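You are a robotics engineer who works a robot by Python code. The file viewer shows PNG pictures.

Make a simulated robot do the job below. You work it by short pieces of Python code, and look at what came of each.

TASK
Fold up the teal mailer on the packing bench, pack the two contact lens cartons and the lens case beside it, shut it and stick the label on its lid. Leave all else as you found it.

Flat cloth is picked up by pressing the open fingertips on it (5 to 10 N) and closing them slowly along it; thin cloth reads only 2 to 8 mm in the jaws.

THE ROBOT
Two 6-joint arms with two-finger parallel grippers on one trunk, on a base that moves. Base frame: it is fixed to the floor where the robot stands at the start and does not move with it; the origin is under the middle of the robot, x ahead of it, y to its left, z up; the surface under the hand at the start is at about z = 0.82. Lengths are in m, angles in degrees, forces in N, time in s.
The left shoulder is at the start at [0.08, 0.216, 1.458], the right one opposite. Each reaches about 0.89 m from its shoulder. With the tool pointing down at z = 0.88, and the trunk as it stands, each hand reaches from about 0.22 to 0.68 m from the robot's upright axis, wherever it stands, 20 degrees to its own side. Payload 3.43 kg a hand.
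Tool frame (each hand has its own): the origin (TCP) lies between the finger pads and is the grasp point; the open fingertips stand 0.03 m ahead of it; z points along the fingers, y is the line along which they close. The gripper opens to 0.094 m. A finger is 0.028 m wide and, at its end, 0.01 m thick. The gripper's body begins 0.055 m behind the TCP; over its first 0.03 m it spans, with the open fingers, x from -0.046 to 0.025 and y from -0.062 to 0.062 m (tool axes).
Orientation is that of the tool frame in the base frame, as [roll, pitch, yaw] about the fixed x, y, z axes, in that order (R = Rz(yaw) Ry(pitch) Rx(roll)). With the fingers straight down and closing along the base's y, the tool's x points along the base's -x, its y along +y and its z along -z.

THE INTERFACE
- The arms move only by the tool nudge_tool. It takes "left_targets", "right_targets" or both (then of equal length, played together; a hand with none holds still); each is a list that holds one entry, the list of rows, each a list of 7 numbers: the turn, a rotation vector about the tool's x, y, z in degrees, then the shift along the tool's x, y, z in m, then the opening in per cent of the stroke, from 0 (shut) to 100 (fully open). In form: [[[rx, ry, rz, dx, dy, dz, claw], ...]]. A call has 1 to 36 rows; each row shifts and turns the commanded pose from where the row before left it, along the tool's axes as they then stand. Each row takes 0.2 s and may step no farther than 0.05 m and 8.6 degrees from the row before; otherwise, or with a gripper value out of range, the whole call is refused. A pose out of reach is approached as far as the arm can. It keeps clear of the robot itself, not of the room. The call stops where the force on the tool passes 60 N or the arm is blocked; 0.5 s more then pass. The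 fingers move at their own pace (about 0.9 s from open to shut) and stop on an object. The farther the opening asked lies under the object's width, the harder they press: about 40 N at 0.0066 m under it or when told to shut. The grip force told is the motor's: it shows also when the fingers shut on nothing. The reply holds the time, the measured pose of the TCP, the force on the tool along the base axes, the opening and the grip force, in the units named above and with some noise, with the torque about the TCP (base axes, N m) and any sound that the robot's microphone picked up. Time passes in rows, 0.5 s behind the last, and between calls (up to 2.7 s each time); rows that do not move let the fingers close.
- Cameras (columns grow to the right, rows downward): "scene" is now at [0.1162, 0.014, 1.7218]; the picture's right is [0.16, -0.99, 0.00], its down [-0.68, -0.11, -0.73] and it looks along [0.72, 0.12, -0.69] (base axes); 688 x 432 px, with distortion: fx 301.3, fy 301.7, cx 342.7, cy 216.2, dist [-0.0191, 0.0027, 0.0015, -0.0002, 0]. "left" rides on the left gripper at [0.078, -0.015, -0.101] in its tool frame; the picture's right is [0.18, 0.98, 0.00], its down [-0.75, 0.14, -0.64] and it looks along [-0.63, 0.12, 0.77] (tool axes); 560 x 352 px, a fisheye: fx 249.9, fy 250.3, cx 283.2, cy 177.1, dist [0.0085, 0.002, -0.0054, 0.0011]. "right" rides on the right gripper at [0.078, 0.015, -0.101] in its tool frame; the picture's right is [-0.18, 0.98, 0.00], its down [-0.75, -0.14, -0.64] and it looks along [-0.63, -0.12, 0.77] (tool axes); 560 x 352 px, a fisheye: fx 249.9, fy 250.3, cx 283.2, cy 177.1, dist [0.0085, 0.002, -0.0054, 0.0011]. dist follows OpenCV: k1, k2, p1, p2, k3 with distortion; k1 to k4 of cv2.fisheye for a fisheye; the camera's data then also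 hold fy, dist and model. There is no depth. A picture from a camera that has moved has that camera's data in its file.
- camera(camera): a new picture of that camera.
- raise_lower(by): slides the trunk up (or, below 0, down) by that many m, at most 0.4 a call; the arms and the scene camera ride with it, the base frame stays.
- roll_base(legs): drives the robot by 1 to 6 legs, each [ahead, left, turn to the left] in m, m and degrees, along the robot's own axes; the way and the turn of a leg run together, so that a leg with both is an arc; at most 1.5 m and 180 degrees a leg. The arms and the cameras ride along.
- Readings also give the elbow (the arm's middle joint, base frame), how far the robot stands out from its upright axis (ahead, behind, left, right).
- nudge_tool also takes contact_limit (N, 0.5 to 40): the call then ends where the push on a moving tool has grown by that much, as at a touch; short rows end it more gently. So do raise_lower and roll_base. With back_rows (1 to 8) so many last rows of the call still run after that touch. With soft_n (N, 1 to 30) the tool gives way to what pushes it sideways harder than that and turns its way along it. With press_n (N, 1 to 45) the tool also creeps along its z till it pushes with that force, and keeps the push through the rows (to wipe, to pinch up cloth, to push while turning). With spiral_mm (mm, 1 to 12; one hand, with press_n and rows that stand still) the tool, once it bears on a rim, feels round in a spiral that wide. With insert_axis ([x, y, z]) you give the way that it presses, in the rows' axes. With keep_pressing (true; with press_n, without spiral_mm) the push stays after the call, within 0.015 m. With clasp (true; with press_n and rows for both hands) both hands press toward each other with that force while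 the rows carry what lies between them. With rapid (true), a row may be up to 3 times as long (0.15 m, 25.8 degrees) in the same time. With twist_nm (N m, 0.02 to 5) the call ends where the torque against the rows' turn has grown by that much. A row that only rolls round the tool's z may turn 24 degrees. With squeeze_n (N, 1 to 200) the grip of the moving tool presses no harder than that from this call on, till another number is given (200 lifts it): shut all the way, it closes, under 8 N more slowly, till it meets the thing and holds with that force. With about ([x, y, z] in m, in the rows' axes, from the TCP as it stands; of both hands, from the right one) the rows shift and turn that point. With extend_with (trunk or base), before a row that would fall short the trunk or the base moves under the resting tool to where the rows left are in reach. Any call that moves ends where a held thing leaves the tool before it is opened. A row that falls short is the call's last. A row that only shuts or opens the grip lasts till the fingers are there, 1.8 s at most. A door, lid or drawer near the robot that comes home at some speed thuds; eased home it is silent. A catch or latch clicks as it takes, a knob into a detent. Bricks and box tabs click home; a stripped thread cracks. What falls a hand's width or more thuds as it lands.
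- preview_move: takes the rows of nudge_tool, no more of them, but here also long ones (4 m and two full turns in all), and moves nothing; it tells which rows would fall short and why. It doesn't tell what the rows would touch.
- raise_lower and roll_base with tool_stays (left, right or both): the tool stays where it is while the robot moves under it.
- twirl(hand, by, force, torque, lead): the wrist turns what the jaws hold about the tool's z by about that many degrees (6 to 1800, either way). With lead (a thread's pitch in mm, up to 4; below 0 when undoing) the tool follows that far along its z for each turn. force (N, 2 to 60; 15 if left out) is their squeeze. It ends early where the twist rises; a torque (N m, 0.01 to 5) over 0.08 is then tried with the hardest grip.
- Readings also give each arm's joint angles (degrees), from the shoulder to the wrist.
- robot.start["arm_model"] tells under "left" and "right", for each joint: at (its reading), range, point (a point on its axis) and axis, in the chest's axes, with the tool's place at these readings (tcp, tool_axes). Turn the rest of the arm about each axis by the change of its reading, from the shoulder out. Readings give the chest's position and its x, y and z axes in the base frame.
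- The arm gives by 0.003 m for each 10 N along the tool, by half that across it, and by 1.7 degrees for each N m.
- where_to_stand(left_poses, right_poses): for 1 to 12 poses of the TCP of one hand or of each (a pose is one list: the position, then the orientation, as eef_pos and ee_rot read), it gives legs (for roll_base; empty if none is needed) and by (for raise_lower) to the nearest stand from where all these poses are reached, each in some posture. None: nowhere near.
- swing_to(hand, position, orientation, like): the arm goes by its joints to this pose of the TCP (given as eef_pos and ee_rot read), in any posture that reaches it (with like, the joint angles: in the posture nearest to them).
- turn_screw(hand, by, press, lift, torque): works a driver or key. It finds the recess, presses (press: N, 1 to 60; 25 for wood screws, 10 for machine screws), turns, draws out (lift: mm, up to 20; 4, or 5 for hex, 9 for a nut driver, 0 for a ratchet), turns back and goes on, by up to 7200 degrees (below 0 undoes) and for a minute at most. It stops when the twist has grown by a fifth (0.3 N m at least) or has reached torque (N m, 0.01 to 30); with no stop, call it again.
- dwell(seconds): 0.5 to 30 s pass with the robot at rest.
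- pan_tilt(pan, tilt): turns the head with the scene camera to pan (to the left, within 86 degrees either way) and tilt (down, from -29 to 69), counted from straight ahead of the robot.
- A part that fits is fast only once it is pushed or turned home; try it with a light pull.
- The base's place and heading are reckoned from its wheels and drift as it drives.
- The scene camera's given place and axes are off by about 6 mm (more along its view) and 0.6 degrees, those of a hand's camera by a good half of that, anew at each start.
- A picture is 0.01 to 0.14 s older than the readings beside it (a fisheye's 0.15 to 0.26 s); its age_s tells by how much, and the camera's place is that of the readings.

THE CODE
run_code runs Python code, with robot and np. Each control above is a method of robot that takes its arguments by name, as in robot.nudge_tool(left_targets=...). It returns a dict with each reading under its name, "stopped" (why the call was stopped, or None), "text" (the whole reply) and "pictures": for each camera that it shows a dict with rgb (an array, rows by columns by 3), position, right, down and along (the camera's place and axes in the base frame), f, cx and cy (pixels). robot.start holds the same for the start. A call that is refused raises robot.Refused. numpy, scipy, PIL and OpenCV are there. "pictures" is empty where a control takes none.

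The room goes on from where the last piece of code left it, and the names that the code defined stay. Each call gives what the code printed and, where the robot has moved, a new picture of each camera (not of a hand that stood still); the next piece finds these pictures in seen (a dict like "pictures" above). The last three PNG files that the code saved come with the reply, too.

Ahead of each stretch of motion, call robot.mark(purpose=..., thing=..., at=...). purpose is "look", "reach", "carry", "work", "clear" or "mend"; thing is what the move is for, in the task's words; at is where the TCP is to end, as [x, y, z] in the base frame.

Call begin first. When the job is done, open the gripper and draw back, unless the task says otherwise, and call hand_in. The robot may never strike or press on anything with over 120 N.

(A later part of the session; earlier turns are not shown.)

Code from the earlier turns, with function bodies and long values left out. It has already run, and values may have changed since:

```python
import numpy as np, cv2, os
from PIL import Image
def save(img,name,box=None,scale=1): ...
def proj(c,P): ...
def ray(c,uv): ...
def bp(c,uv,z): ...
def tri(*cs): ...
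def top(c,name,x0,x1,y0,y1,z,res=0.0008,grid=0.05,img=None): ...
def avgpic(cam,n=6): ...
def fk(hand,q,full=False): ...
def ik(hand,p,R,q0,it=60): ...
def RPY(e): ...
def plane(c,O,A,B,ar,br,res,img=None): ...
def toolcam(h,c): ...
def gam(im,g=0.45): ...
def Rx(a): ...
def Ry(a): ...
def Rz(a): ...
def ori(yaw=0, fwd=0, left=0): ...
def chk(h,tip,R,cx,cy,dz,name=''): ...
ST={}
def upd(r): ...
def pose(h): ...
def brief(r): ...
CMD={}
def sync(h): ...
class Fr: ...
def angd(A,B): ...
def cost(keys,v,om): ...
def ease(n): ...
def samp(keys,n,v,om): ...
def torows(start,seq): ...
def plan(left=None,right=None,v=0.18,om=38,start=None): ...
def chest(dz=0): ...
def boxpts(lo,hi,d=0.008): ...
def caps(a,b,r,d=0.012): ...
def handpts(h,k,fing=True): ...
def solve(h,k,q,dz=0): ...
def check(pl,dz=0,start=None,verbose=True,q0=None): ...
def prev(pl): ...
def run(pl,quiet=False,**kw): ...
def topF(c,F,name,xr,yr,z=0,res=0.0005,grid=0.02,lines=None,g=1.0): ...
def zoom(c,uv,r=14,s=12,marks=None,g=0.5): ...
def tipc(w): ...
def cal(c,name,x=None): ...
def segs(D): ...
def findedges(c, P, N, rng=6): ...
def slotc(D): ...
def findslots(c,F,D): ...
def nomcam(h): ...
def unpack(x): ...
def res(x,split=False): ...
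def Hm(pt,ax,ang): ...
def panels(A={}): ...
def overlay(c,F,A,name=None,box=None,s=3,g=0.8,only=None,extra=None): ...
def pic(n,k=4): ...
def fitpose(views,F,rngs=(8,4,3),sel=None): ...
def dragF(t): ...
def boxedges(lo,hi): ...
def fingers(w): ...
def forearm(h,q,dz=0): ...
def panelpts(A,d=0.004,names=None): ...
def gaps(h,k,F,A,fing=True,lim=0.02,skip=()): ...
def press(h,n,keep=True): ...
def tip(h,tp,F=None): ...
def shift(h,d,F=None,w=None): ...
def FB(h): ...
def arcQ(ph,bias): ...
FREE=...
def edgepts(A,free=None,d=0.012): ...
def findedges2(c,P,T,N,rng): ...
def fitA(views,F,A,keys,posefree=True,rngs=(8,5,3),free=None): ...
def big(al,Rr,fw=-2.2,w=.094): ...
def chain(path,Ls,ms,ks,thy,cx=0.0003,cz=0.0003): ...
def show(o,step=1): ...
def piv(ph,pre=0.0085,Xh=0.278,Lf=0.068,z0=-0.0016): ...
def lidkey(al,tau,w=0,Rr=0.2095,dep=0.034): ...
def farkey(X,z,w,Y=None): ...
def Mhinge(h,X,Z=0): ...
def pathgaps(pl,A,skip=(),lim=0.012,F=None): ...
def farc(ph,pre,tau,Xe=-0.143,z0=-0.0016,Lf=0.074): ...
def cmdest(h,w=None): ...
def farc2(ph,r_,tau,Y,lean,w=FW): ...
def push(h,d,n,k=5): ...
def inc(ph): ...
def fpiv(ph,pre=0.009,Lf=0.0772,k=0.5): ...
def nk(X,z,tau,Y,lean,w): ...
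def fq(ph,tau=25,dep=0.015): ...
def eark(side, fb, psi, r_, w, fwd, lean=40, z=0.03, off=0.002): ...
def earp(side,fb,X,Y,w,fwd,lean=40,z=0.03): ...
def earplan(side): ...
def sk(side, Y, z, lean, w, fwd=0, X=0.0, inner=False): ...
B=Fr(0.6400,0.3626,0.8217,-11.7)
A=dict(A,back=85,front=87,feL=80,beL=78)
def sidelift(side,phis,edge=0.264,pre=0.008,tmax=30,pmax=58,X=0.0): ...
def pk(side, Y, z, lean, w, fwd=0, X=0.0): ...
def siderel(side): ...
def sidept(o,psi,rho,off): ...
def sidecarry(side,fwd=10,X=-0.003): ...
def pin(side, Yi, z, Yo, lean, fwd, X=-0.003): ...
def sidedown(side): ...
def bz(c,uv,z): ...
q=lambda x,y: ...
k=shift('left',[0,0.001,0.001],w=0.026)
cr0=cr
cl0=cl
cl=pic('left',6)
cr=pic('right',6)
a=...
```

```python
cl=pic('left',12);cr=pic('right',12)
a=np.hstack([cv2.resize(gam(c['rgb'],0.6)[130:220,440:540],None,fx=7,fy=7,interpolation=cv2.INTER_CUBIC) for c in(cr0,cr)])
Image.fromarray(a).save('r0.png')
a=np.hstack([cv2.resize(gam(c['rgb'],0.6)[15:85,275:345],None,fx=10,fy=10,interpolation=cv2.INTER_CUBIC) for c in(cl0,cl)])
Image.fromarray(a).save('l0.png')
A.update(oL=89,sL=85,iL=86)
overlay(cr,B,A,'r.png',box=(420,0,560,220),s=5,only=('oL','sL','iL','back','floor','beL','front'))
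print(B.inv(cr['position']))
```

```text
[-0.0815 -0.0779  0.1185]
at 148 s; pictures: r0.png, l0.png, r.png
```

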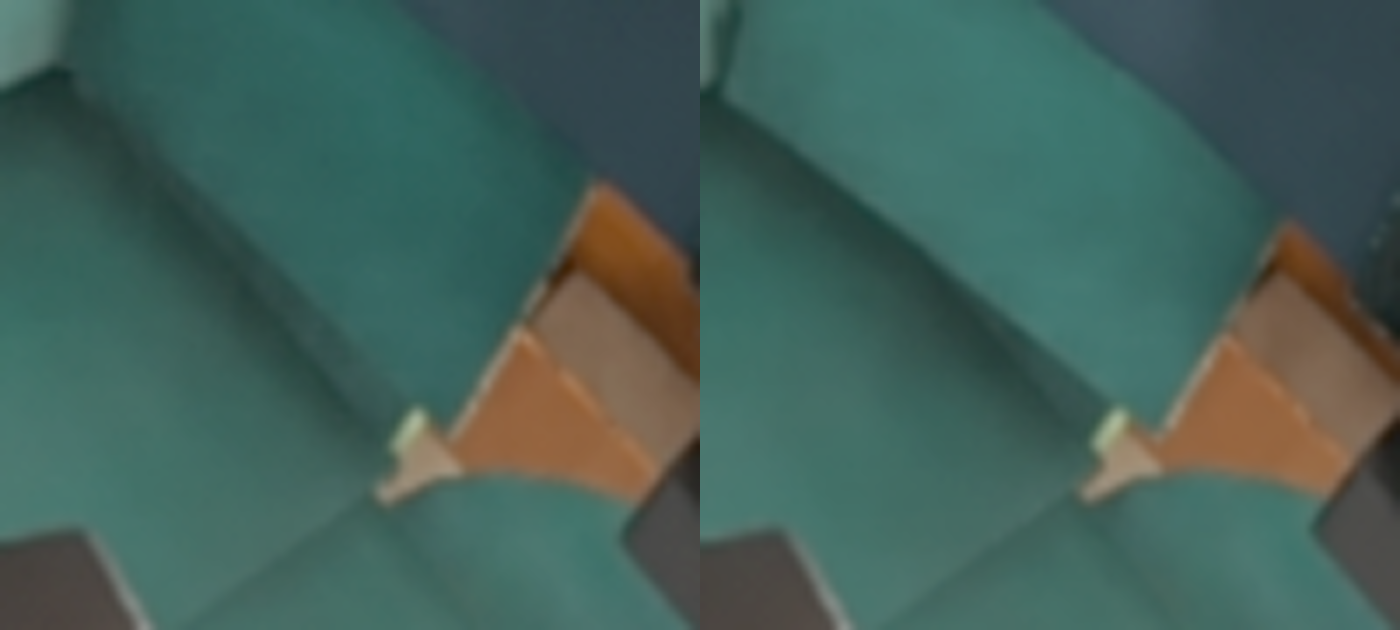

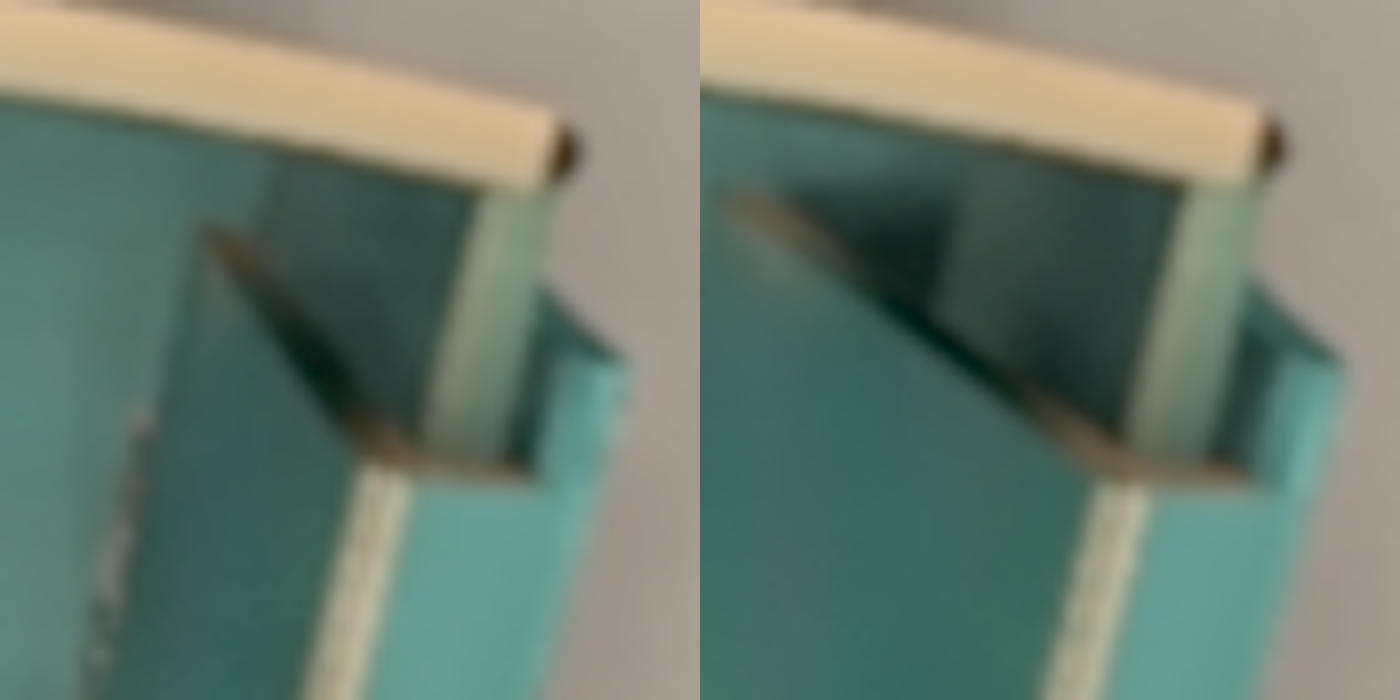

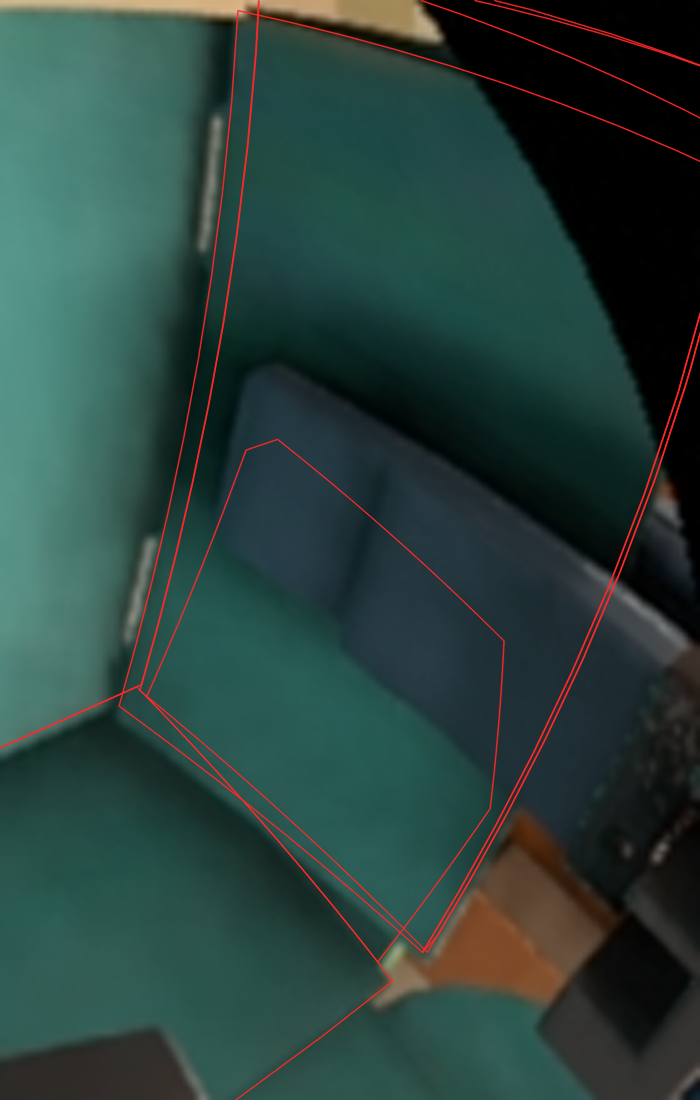

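```python
cs=pic('scene',8)
_,A1=fitA([cs,cl,cr],B,A,['back','lid','front'],posefree=False,free={k:v for k,v in FREE.items() if k in('tuck','dL','dR','front')})
print(B.inv(cl0['position']),B.inv(cl['position']))
def toolview(c,h,x,name,yr=0.035):
    p,R=pose(h);ys=np.arange(-yr,yr,0.0001);zs=np.arange(0.04,-0.06,-0.0001)
    Z,Y=np.meshgrid(zs,ys,indexing='ij')
    uv=proj(c,p+np.stack([np.full_like(Z,x),Y,Z],-1)@R.T).astype(np.float32)
    im=cv2.remap(gam(c['rgb'],0.55),uv[...,0],uv[...,1],cv2.INTER_CUBIC);w=ST[h+'_width']
    for y in(-w/2,w/2): cv2.line(im,(int((y+yr)/.0001),0),(int((y+yr)/.0001),1000),(255,0,0),1)
    for z in(.03,.005): cv2.line(im,(0,int((.04-z)/.0001)),(700,int((.04-z)/.0001)),(255,255,0),1)
    return im
Image.fromarray(np.hstack([toolview(cr,'right',.014,''),toolview(cl,'left',.014,'')])).save('f.png')
```

```text
n [18, 0, 2] rms 0.64 Fr(0.6400,0.3626,0.8217,-11.70) {'back': 81.7, 'lid': 4.2, 'front': 83.5}
[-0.0812  0.0917  0.1495] [-0.0802  0.0917  0.1477]
at 148 s; pictures: f.png
```

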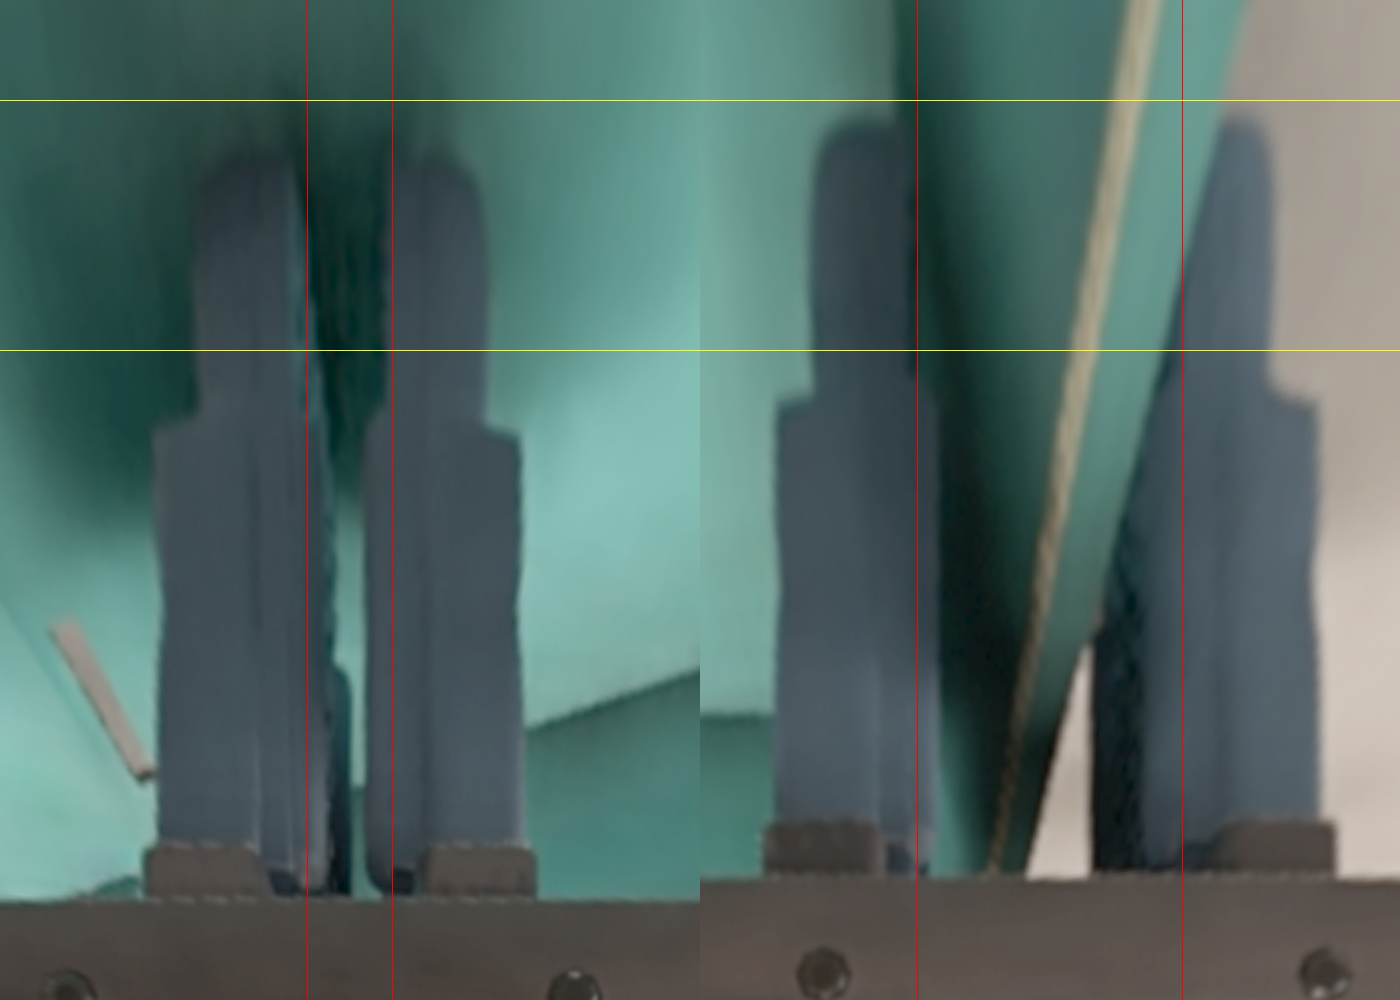

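```python
def wallk(side,Y,z,w,X=-0.003,lean=0,fwd=0): return B.key([X,side*Y,z],ori(0,fwd,-lean*side),w,(0,0,.03))
k5=[wallk(1,.1045,.045,.019),wallk(1,.1048,.058,.014),wallk(1,.1048,.0585,.0045)]
robot.mark(purpose='mend',thing='mailer left side wall',at=[float(x) for x in k5[-1][0]])
pl=plan(left=k5[:2],v=0.06);pl['left']+=[k5[2]]*2
r=run(pl);print(FB('left'),FB('right'),tip('left',(0,0,.03)))
```

```text
t 149.6 stopped: None
  left [0.6605, 0.4676, 0.9091] [-179.7, -0.1, 168.4] F [-0.1, -2.0, 0.6] T [-0.09, -0.02, -0.03] w 0.0089 25.0 q [-3.4, -3.0, 0.0, 95.5, 0.2, -92.9, -5.9]
  right [0.6294, 0.3044, 0.8536] [162.2, 6.0, 166.6] F [-3.3, -3.5, 30.8] T [-0.04, 0.42, 0.03] w 0.0082 0.1 q [-34.2, -1.1, 0.0, 81.7, 9.2, -64.0, 41.5]
  >> left joints allow a turn about the tool's z of: [160.0, -170.0]
  chest z 1.499
  err left [ 0.0022  0.0018 -0.0011] 0.33
[ 0.3077 -1.9787  0.6   ] [-2.5217 -4.0965 30.8   ] [-0.0013  0.1068  0.0574]
at 150 s; pictures: scene, left
```

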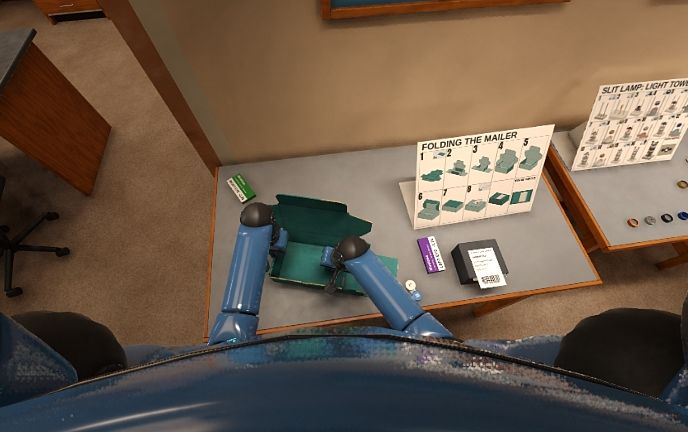

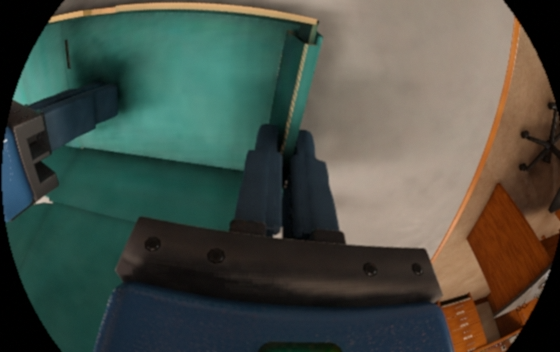

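```python
def wallpics():
    global cl,cr
    cl=pic('left',8);cr=pic('right',8)
    a=cv2.resize(gam(cr['rgb'],0.6)[0:220,420:560],None,fx=5,fy=5,interpolation=cv2.INTER_CUBIC)
    b=cv2.resize(gam(cl['rgb'],0.6)[20:240,210:370],None,fx=5,fy=5,interpolation=cv2.INTER_CUBIC)
    Image.fromarray(np.hstack([a,b])).save('w.png')
wallpics()
```

```text
at 151 s; pictures: w.png
```

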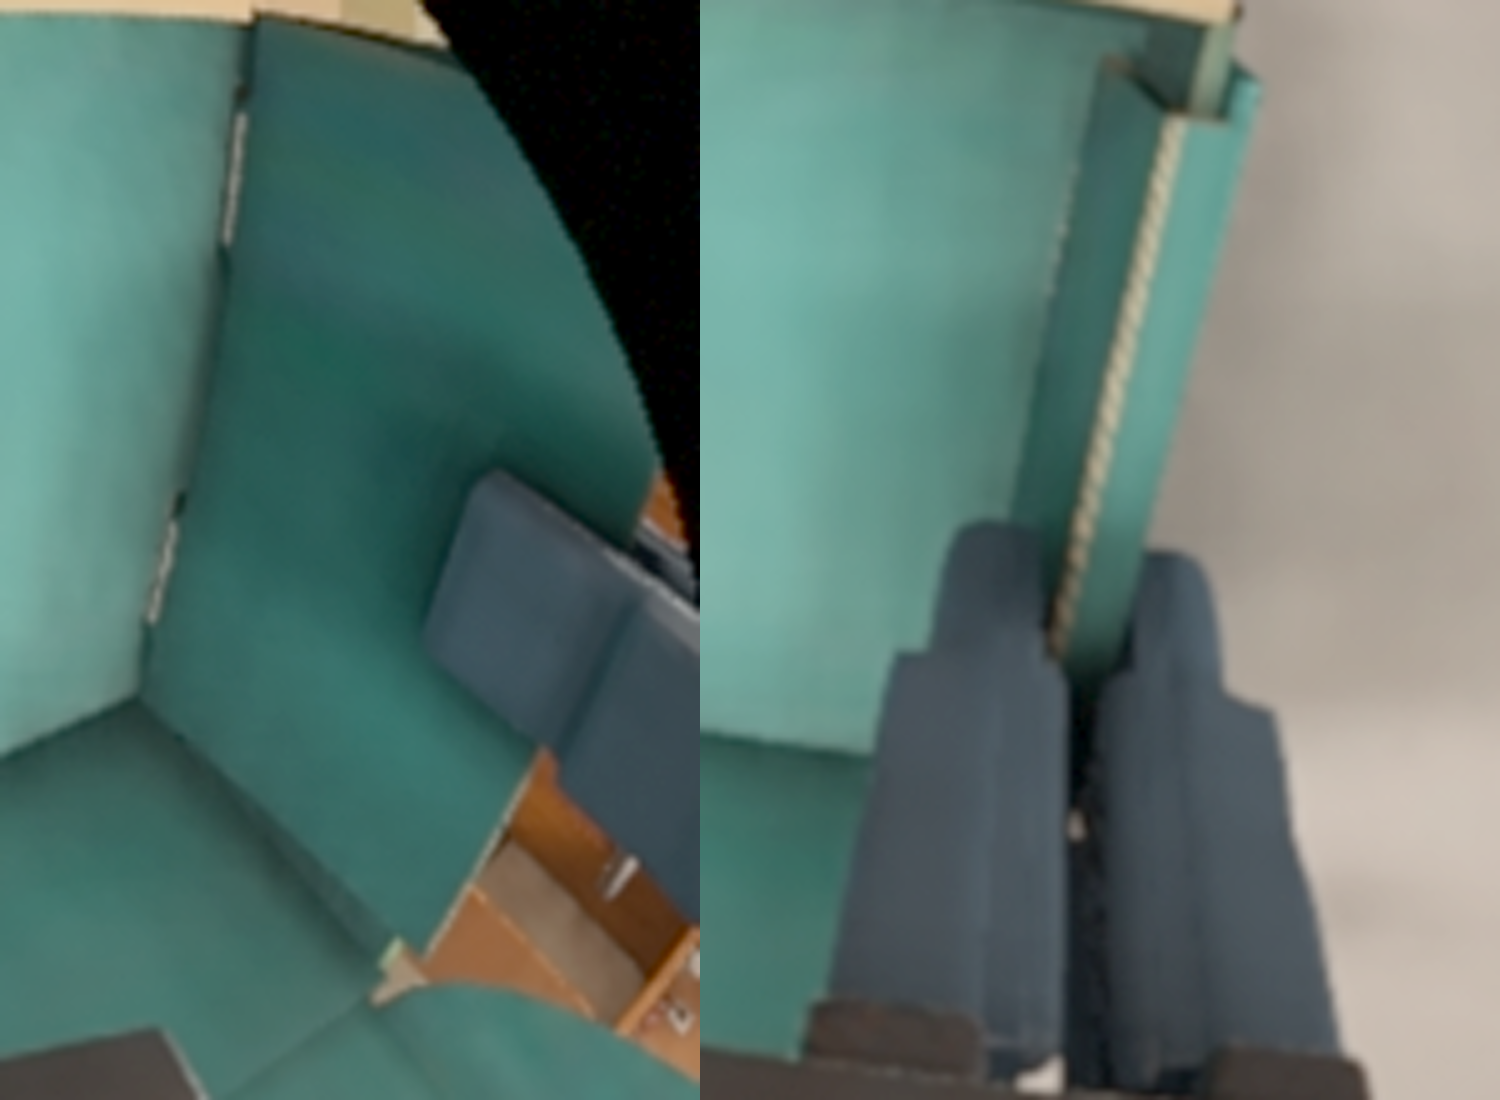

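```python
robot.mark(purpose='work',thing='mailer left side wall',at=[float(x) for x in CMD['left'][0]-[0,0,.005]])
r=press('left',36,keep=True);print(FB('left'),FB('right'),tip('left',(0,0,.03)))
```

```text
t 152.0 stopped: None
  left [0.6622, 0.4665, 0.9052] [180.0, 0.3, 168.3] F [-4.6, 2.0, 33.4] T [0.05, 0.14, -0.02] w 0.0083 22.2 q [-3.3, -2.7, 0.0, 94.1, -0.1, -91.4, -6.0]
  right [0.6293, 0.3042, 0.8536] [162.0, 6.5, 166.5] F [1.4, -2.1, 31.3] T [0.0, 0.25, 0.0] w 0.0082 0.0 q [-34.2, -0.9, 0.0, 81.2, 9.2, -63.5, 41.4]
  >> left joints allow a turn about the tool's z of: [160.0, -170.0]
  chest z 1.5
[-4.91    1.0256 33.4   ] [ 1.7968 -1.7725 31.3   ] [0.0008 0.1062 0.0535]
at 152 s; pictures: scene, left
```

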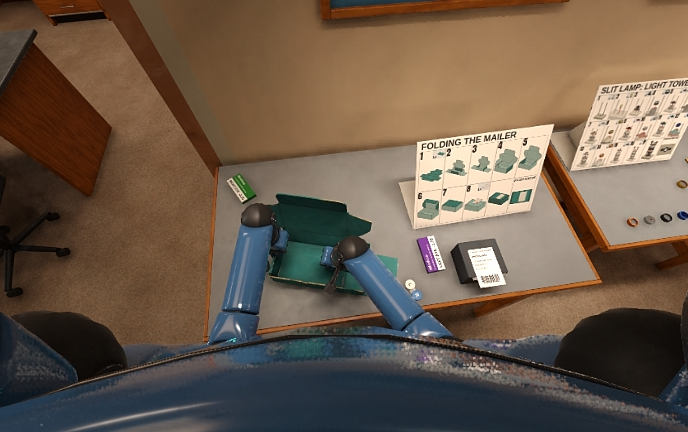

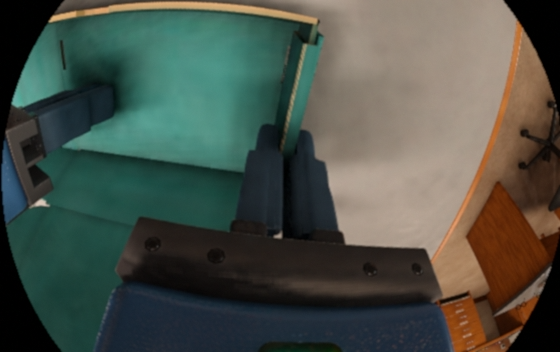

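```python
wallpics()
```

```text
at 152 s; pictures: w.png
```

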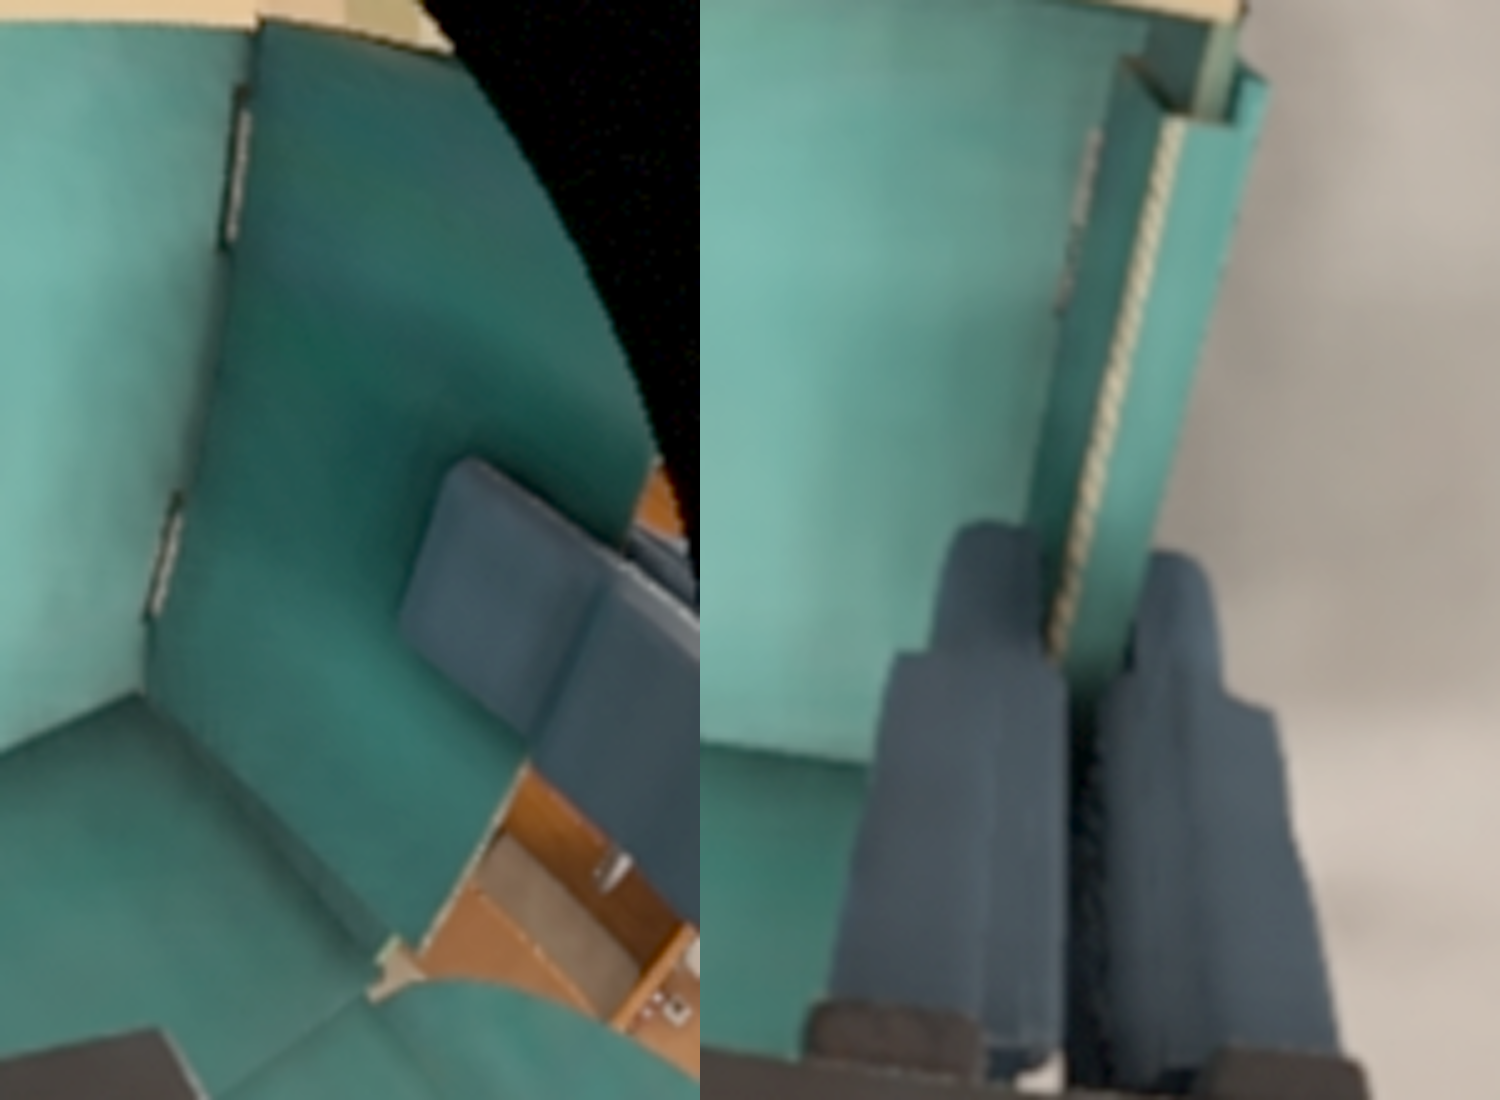

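```python
cr=pic('right',16);cl=pic('left',12)
def faceview(c,Y,xr=(-.07,.07),zr=(-.008,.016),res=0.0001,g=0.6):
    xs=np.arange(xr[0],xr[1],res);zs=np.arange(zr[1],zr[0],-res);Z,X=np.meshgrid(zs,xs,indexing='ij')
    uv=proj(c,B.P(np.stack([X,np.full_like(X,Y),Z],-1))).astype(np.float32)
    im=np.ascontiguousarray(cv2.remap(gam(c['rgb'],g),uv[...,0],uv[...,1],cv2.INTER_CUBIC))
    for z in np.arange(np.ceil(zr[0]/.004)*.004,zr[1],.004):
        r_=int(round((zr[1]-z)/res));cv2.line(im,(680,r_),(720,r_),(255,0,0),1);cv2.putText(im,'%d'%round(z*1000),(725,r_+4),0,.4,(255,255,0),1)
    return im
Image.fromarray(np.vstack([faceview(c,.1015) for c in(cr0,cr)]+[faceview(c,.1015,zr=(.064,.088),xr=(-.04,.10)) for c in(cr0,cr)])).save('w.png')
Image.fromarray(cv2.resize(gam(cl['rgb'],0.6)[15:95,265:345],None,fx=10,fy=10,interpolation=cv2.INTER_CUBIC)).save('l0.png')
print(r['text'])
```

```text
time: 152.0
left_eef_pos: [0.6622, 0.4665, 0.9052]
left_ee_rot: [180.0, 0.3, 168.3]
left_wrist_force: [-4.6, 2.0, 33.4]
left_mean force: [-4.23, 0.39, 24.62]
left_still pressing with: 36
left_ft_torque: [0.05, 0.14, -0.02]
left_width: 0.0083
left_finger_force: 22.2
left_joint angles: [-3.3, -2.7, 0.0, 94.1, -0.1, -91.4, -6.0]
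left_elbow: [0.3488, 0.4991, 1.1346]
right_eef_pos: [0.6293, 0.3042, 0.8536]
right_ee_rot: [162.0, 6.5, 166.5]
right_wrist_force: [1.4, -2.1, 31.3]
right_mean force: [0.33, -2.47, 30.85]
right_still pressing with: 32
right_ft_torque: [0.0, 0.25, 0.0]
right_width: 0.0082
right_finger_force: 0.0
right_joint angles: [-34.2, -0.9, 0.0, 81.2, 9.2, -63.5, 41.4]
right_elbow: [0.3375, 0.0868, 1.1362]
left joints allow a turn about the tool's z of: [160.0, -170.0]
trunk travel left (down, up): [-0.83, 0.01]
robot x, y, heading: [0.2401, 0.2886, -2.4]
stands out: [0.462, 0.405, 0.362, 0.351]
chest position: [0.232, 0.2875, 1.5]
chest axes: [[0.9991, -0.0416, 0.0049], [0.0416, 0.9991, 0.0015], [-0.005, -0.0013, 1.0]]
head pan, tilt: [0.0, 62.1]
at 152 s; pictures: w.png, l0.png
```

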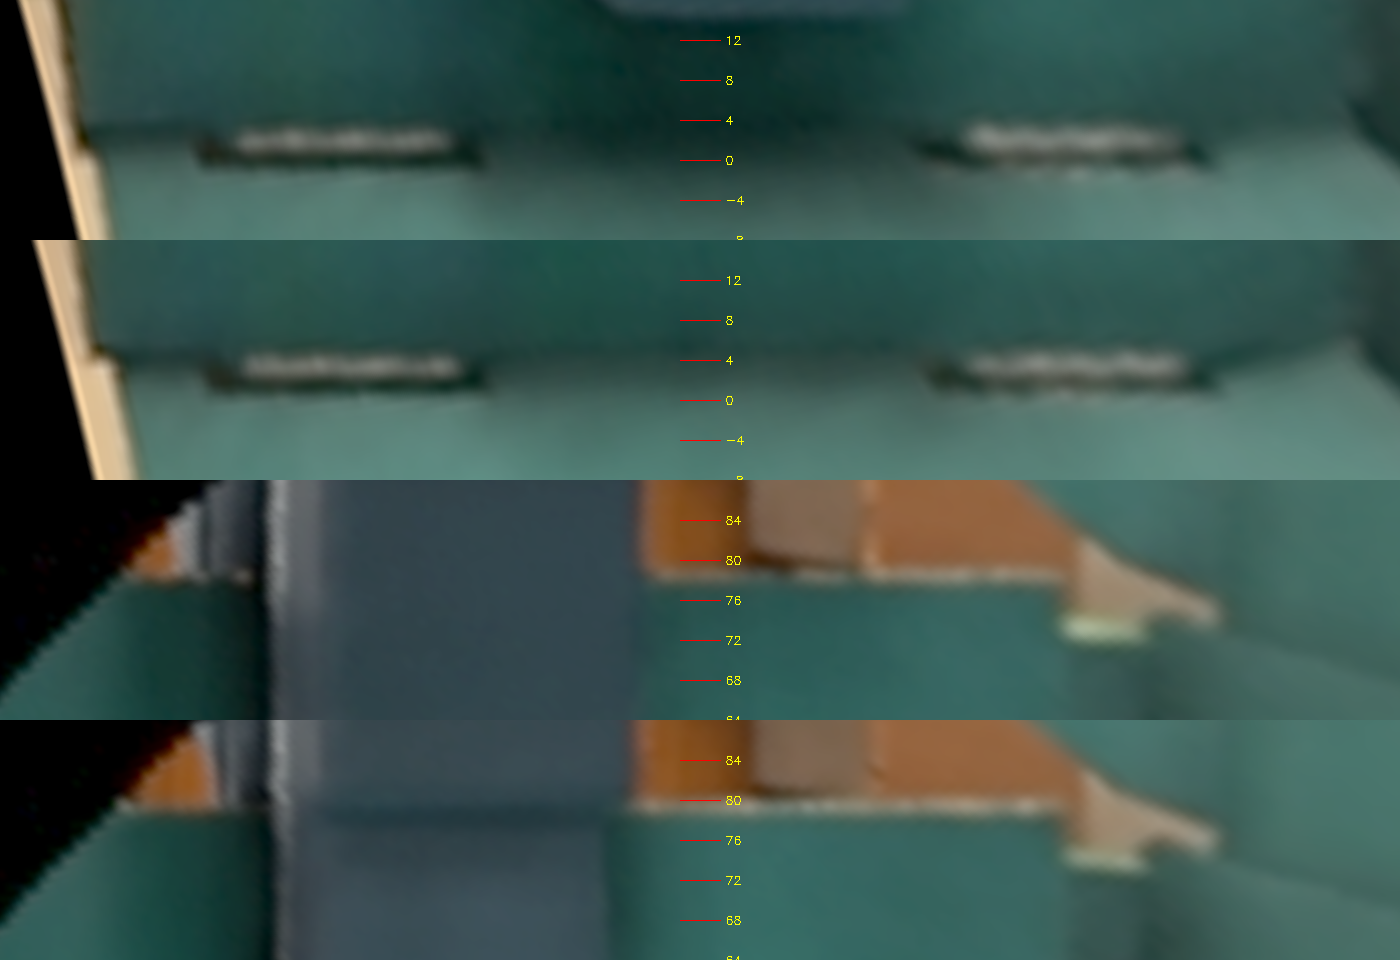

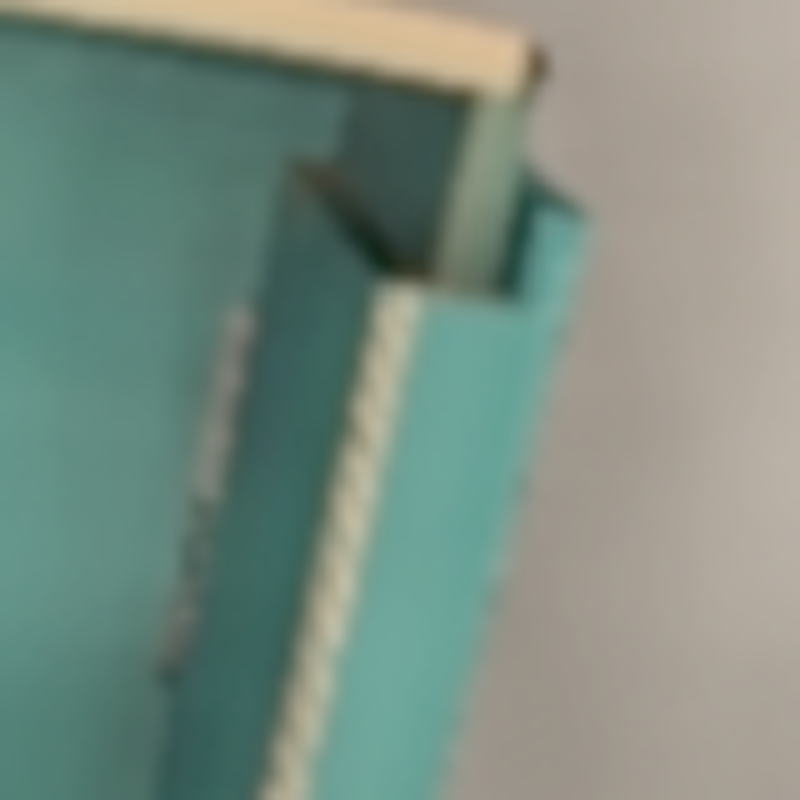

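```python
cmdest('left');print(B.inv(CMD['left'][0]))
k=wallk(1,.1048,.056,.0045);k_=wallk(1,.1048,.056,.020)
robot.mark(purpose='clear',thing='mailer left side wall',at=[float(x) for x in k[0]])
r=run({'left':[k,k_,k_]});print(FB('left'),FB('right'),tip('left',(0,0,.03)))
```

```text
[0.0021 0.1059 0.0741]
t 153.2 stopped: None
  left [0.6558, 0.4671, 0.9039] [179.9, -0.6, 168.3] F [-0.2, -1.4, 0.6] T [-0.03, -0.02, -0.01] w 0.02 0.6 q [-3.6, -3.5, 0.0, 95.0, -0.1, -92.3, -5.7]
  right [0.6294, 0.3046, 0.8535] [162.1, 5.9, 166.6] F [-3.4, -3.2, 31.3] T [-0.01, 0.42, 0.02] w 0.0083 0.1 q [-34.2, -1.0, 0.0, 81.6, 9.3, -64.2, 41.5]
  >> left joints allow a turn about the tool's z of: [160.0, -170.0]
  chest z 1.499
  err left [-0.0025  0.0013 -0.0038] 0.61
[ 0.0881 -1.4115  0.6   ] [-2.6804 -3.823  31.3   ] [-0.006   0.1056  0.0522]
at 153 s; pictures: scene, left
```

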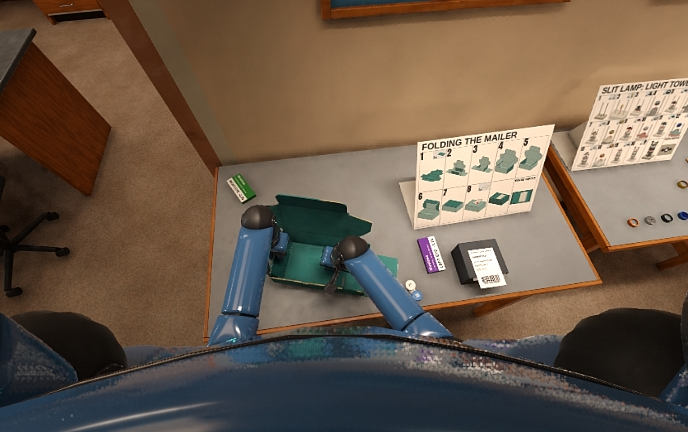

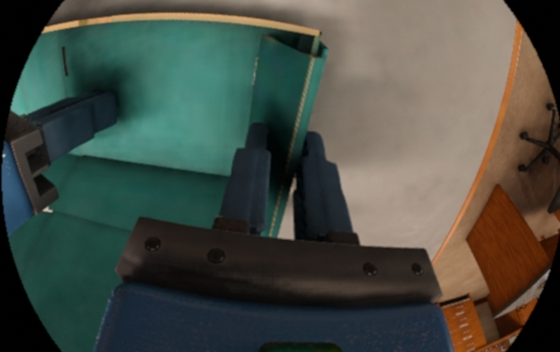

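```python
wallpics()
```

```text
at 153 s; pictures: w.png
```

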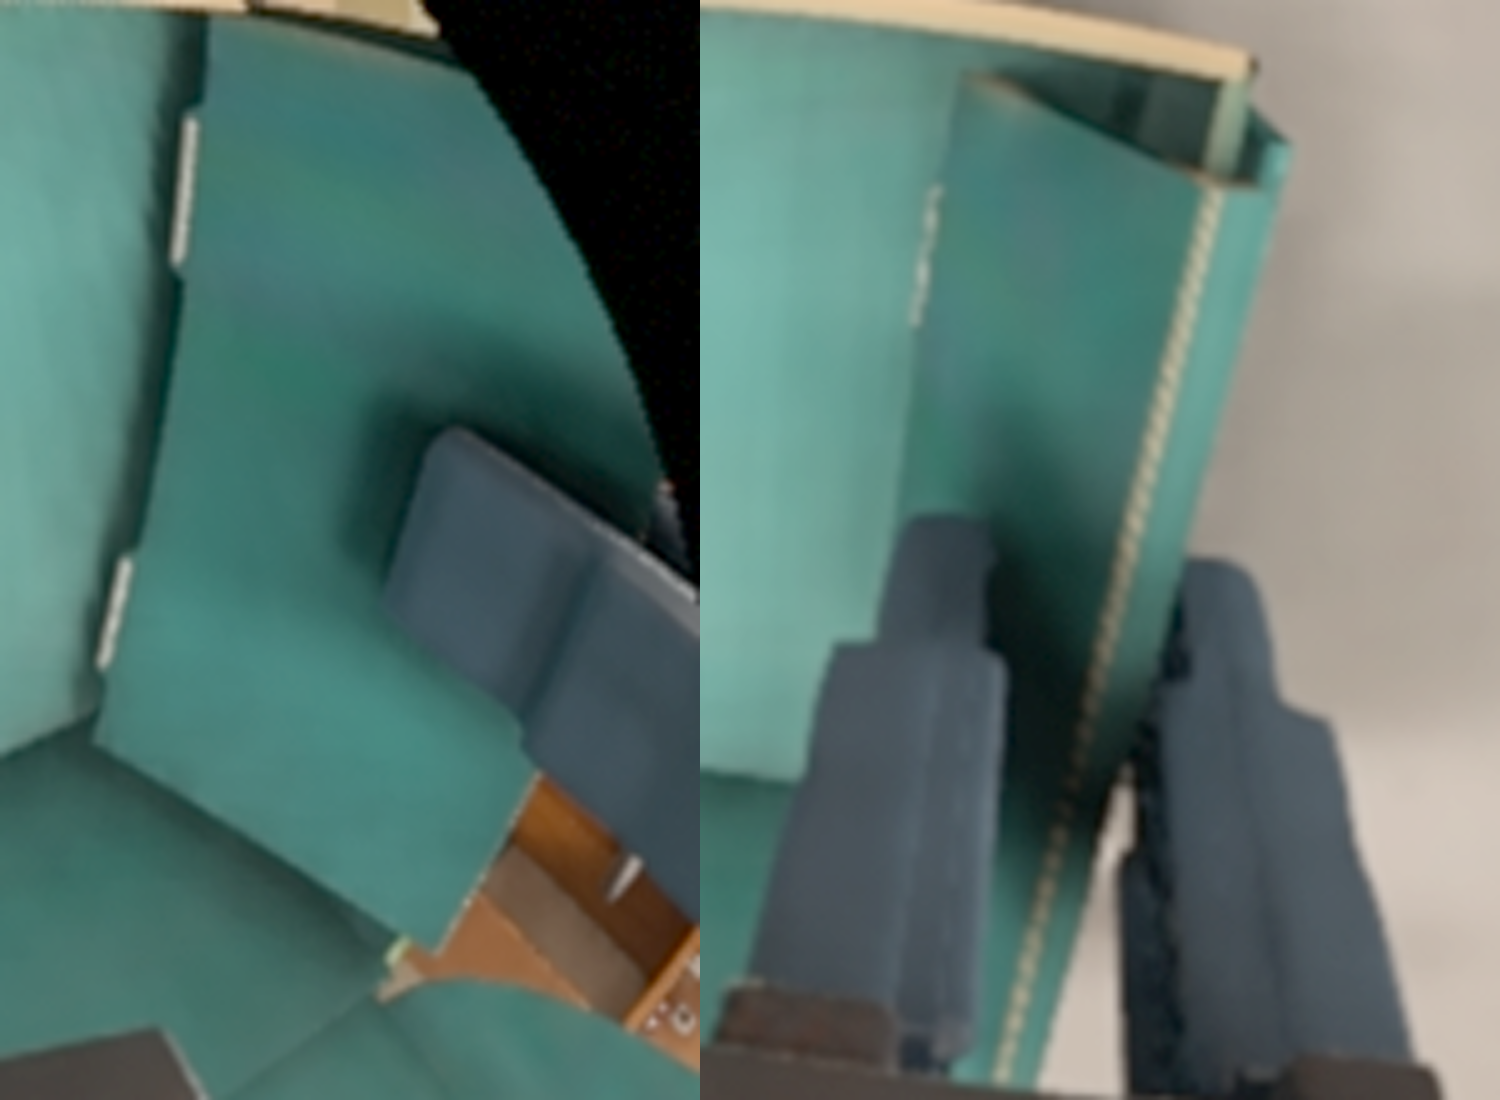

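```python
sync('left');CMD['left'][2]=0.02
k6=[wallk(1,.1056,.080,.02,X=-.003),wallk(1,.1075,.089,.012,lean=-6),wallk(1,.1085,.087,0.0,lean=-10)]
robot.mark(purpose='mend',thing='mailer left side wall',at=[float(x) for x in k6[-1][0]])
pl=plan(left=k6,v=0.07);pl['left']+=[k6[-1]]
r=run(pl);print(FB('left'),FB('right'),tip('left',(0,0,.03)))
```

```text
t 155.0 stopped: None
  left [0.6577, 0.4624, 0.9365] [169.9, -0.3, 168.4] F [0.5, 0.1, 0.7] T [0.04, 0.0, 0.01] w 0.0 29.1 q [-10.2, -3.7, 0.0, 100.7, -10.0, -97.4, -0.2]
  right [0.6294, 0.3046, 0.8535] [162.1, 5.9, 166.6] F [-3.3, -2.8, 32.2] T [-0.06, 0.42, 0.02] w 0.0083 0.1 q [-34.2, -1.0, 0.0, 81.6, 9.3, -64.2, 41.5]
  >> left joints allow a turn about the tool's z of: [170.0, -170.0]
  chest z 1.499
  err left [-0.0003 -0.002  -0.0017] 0.33
[0.4693 0.1993 0.7   ] [-2.6636 -3.411  32.2   ] [-0.0031  0.1066  0.0853]
at 155 s; pictures: scene, left
```

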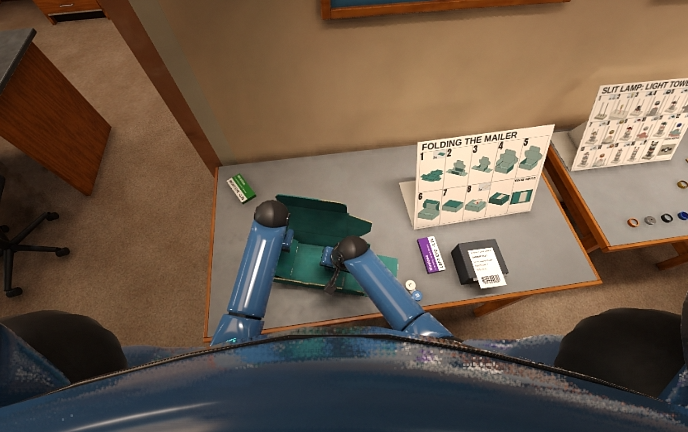

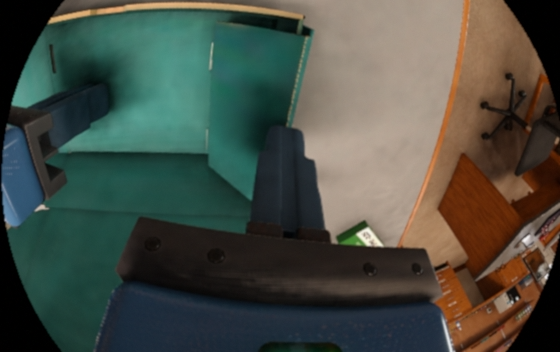

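```python
wallpics();cs=pic('scene',8);cs_free=cs;cr_free=cr
_,A1=fitA([cs,cl,cr],B,A,['back','lid','front'],posefree=False,free={k:v for k,v in FREE.items() if k in('tuck','dL','dR','front')})
A.update(oL=88,sL=55,iL=98)
overlay(cl,B,A,'l.png',box=(180,0,420,260),s=4,only=('oL','sL','iL','front','floor'))
```

```text
n [15, 2, 3] rms 0.76 Fr(0.6400,0.3626,0.8217,-11.70) {'back': 81.6, 'lid': 5.2, 'front': 83.5}
at 155 s; pictures: w.png, l.png
```

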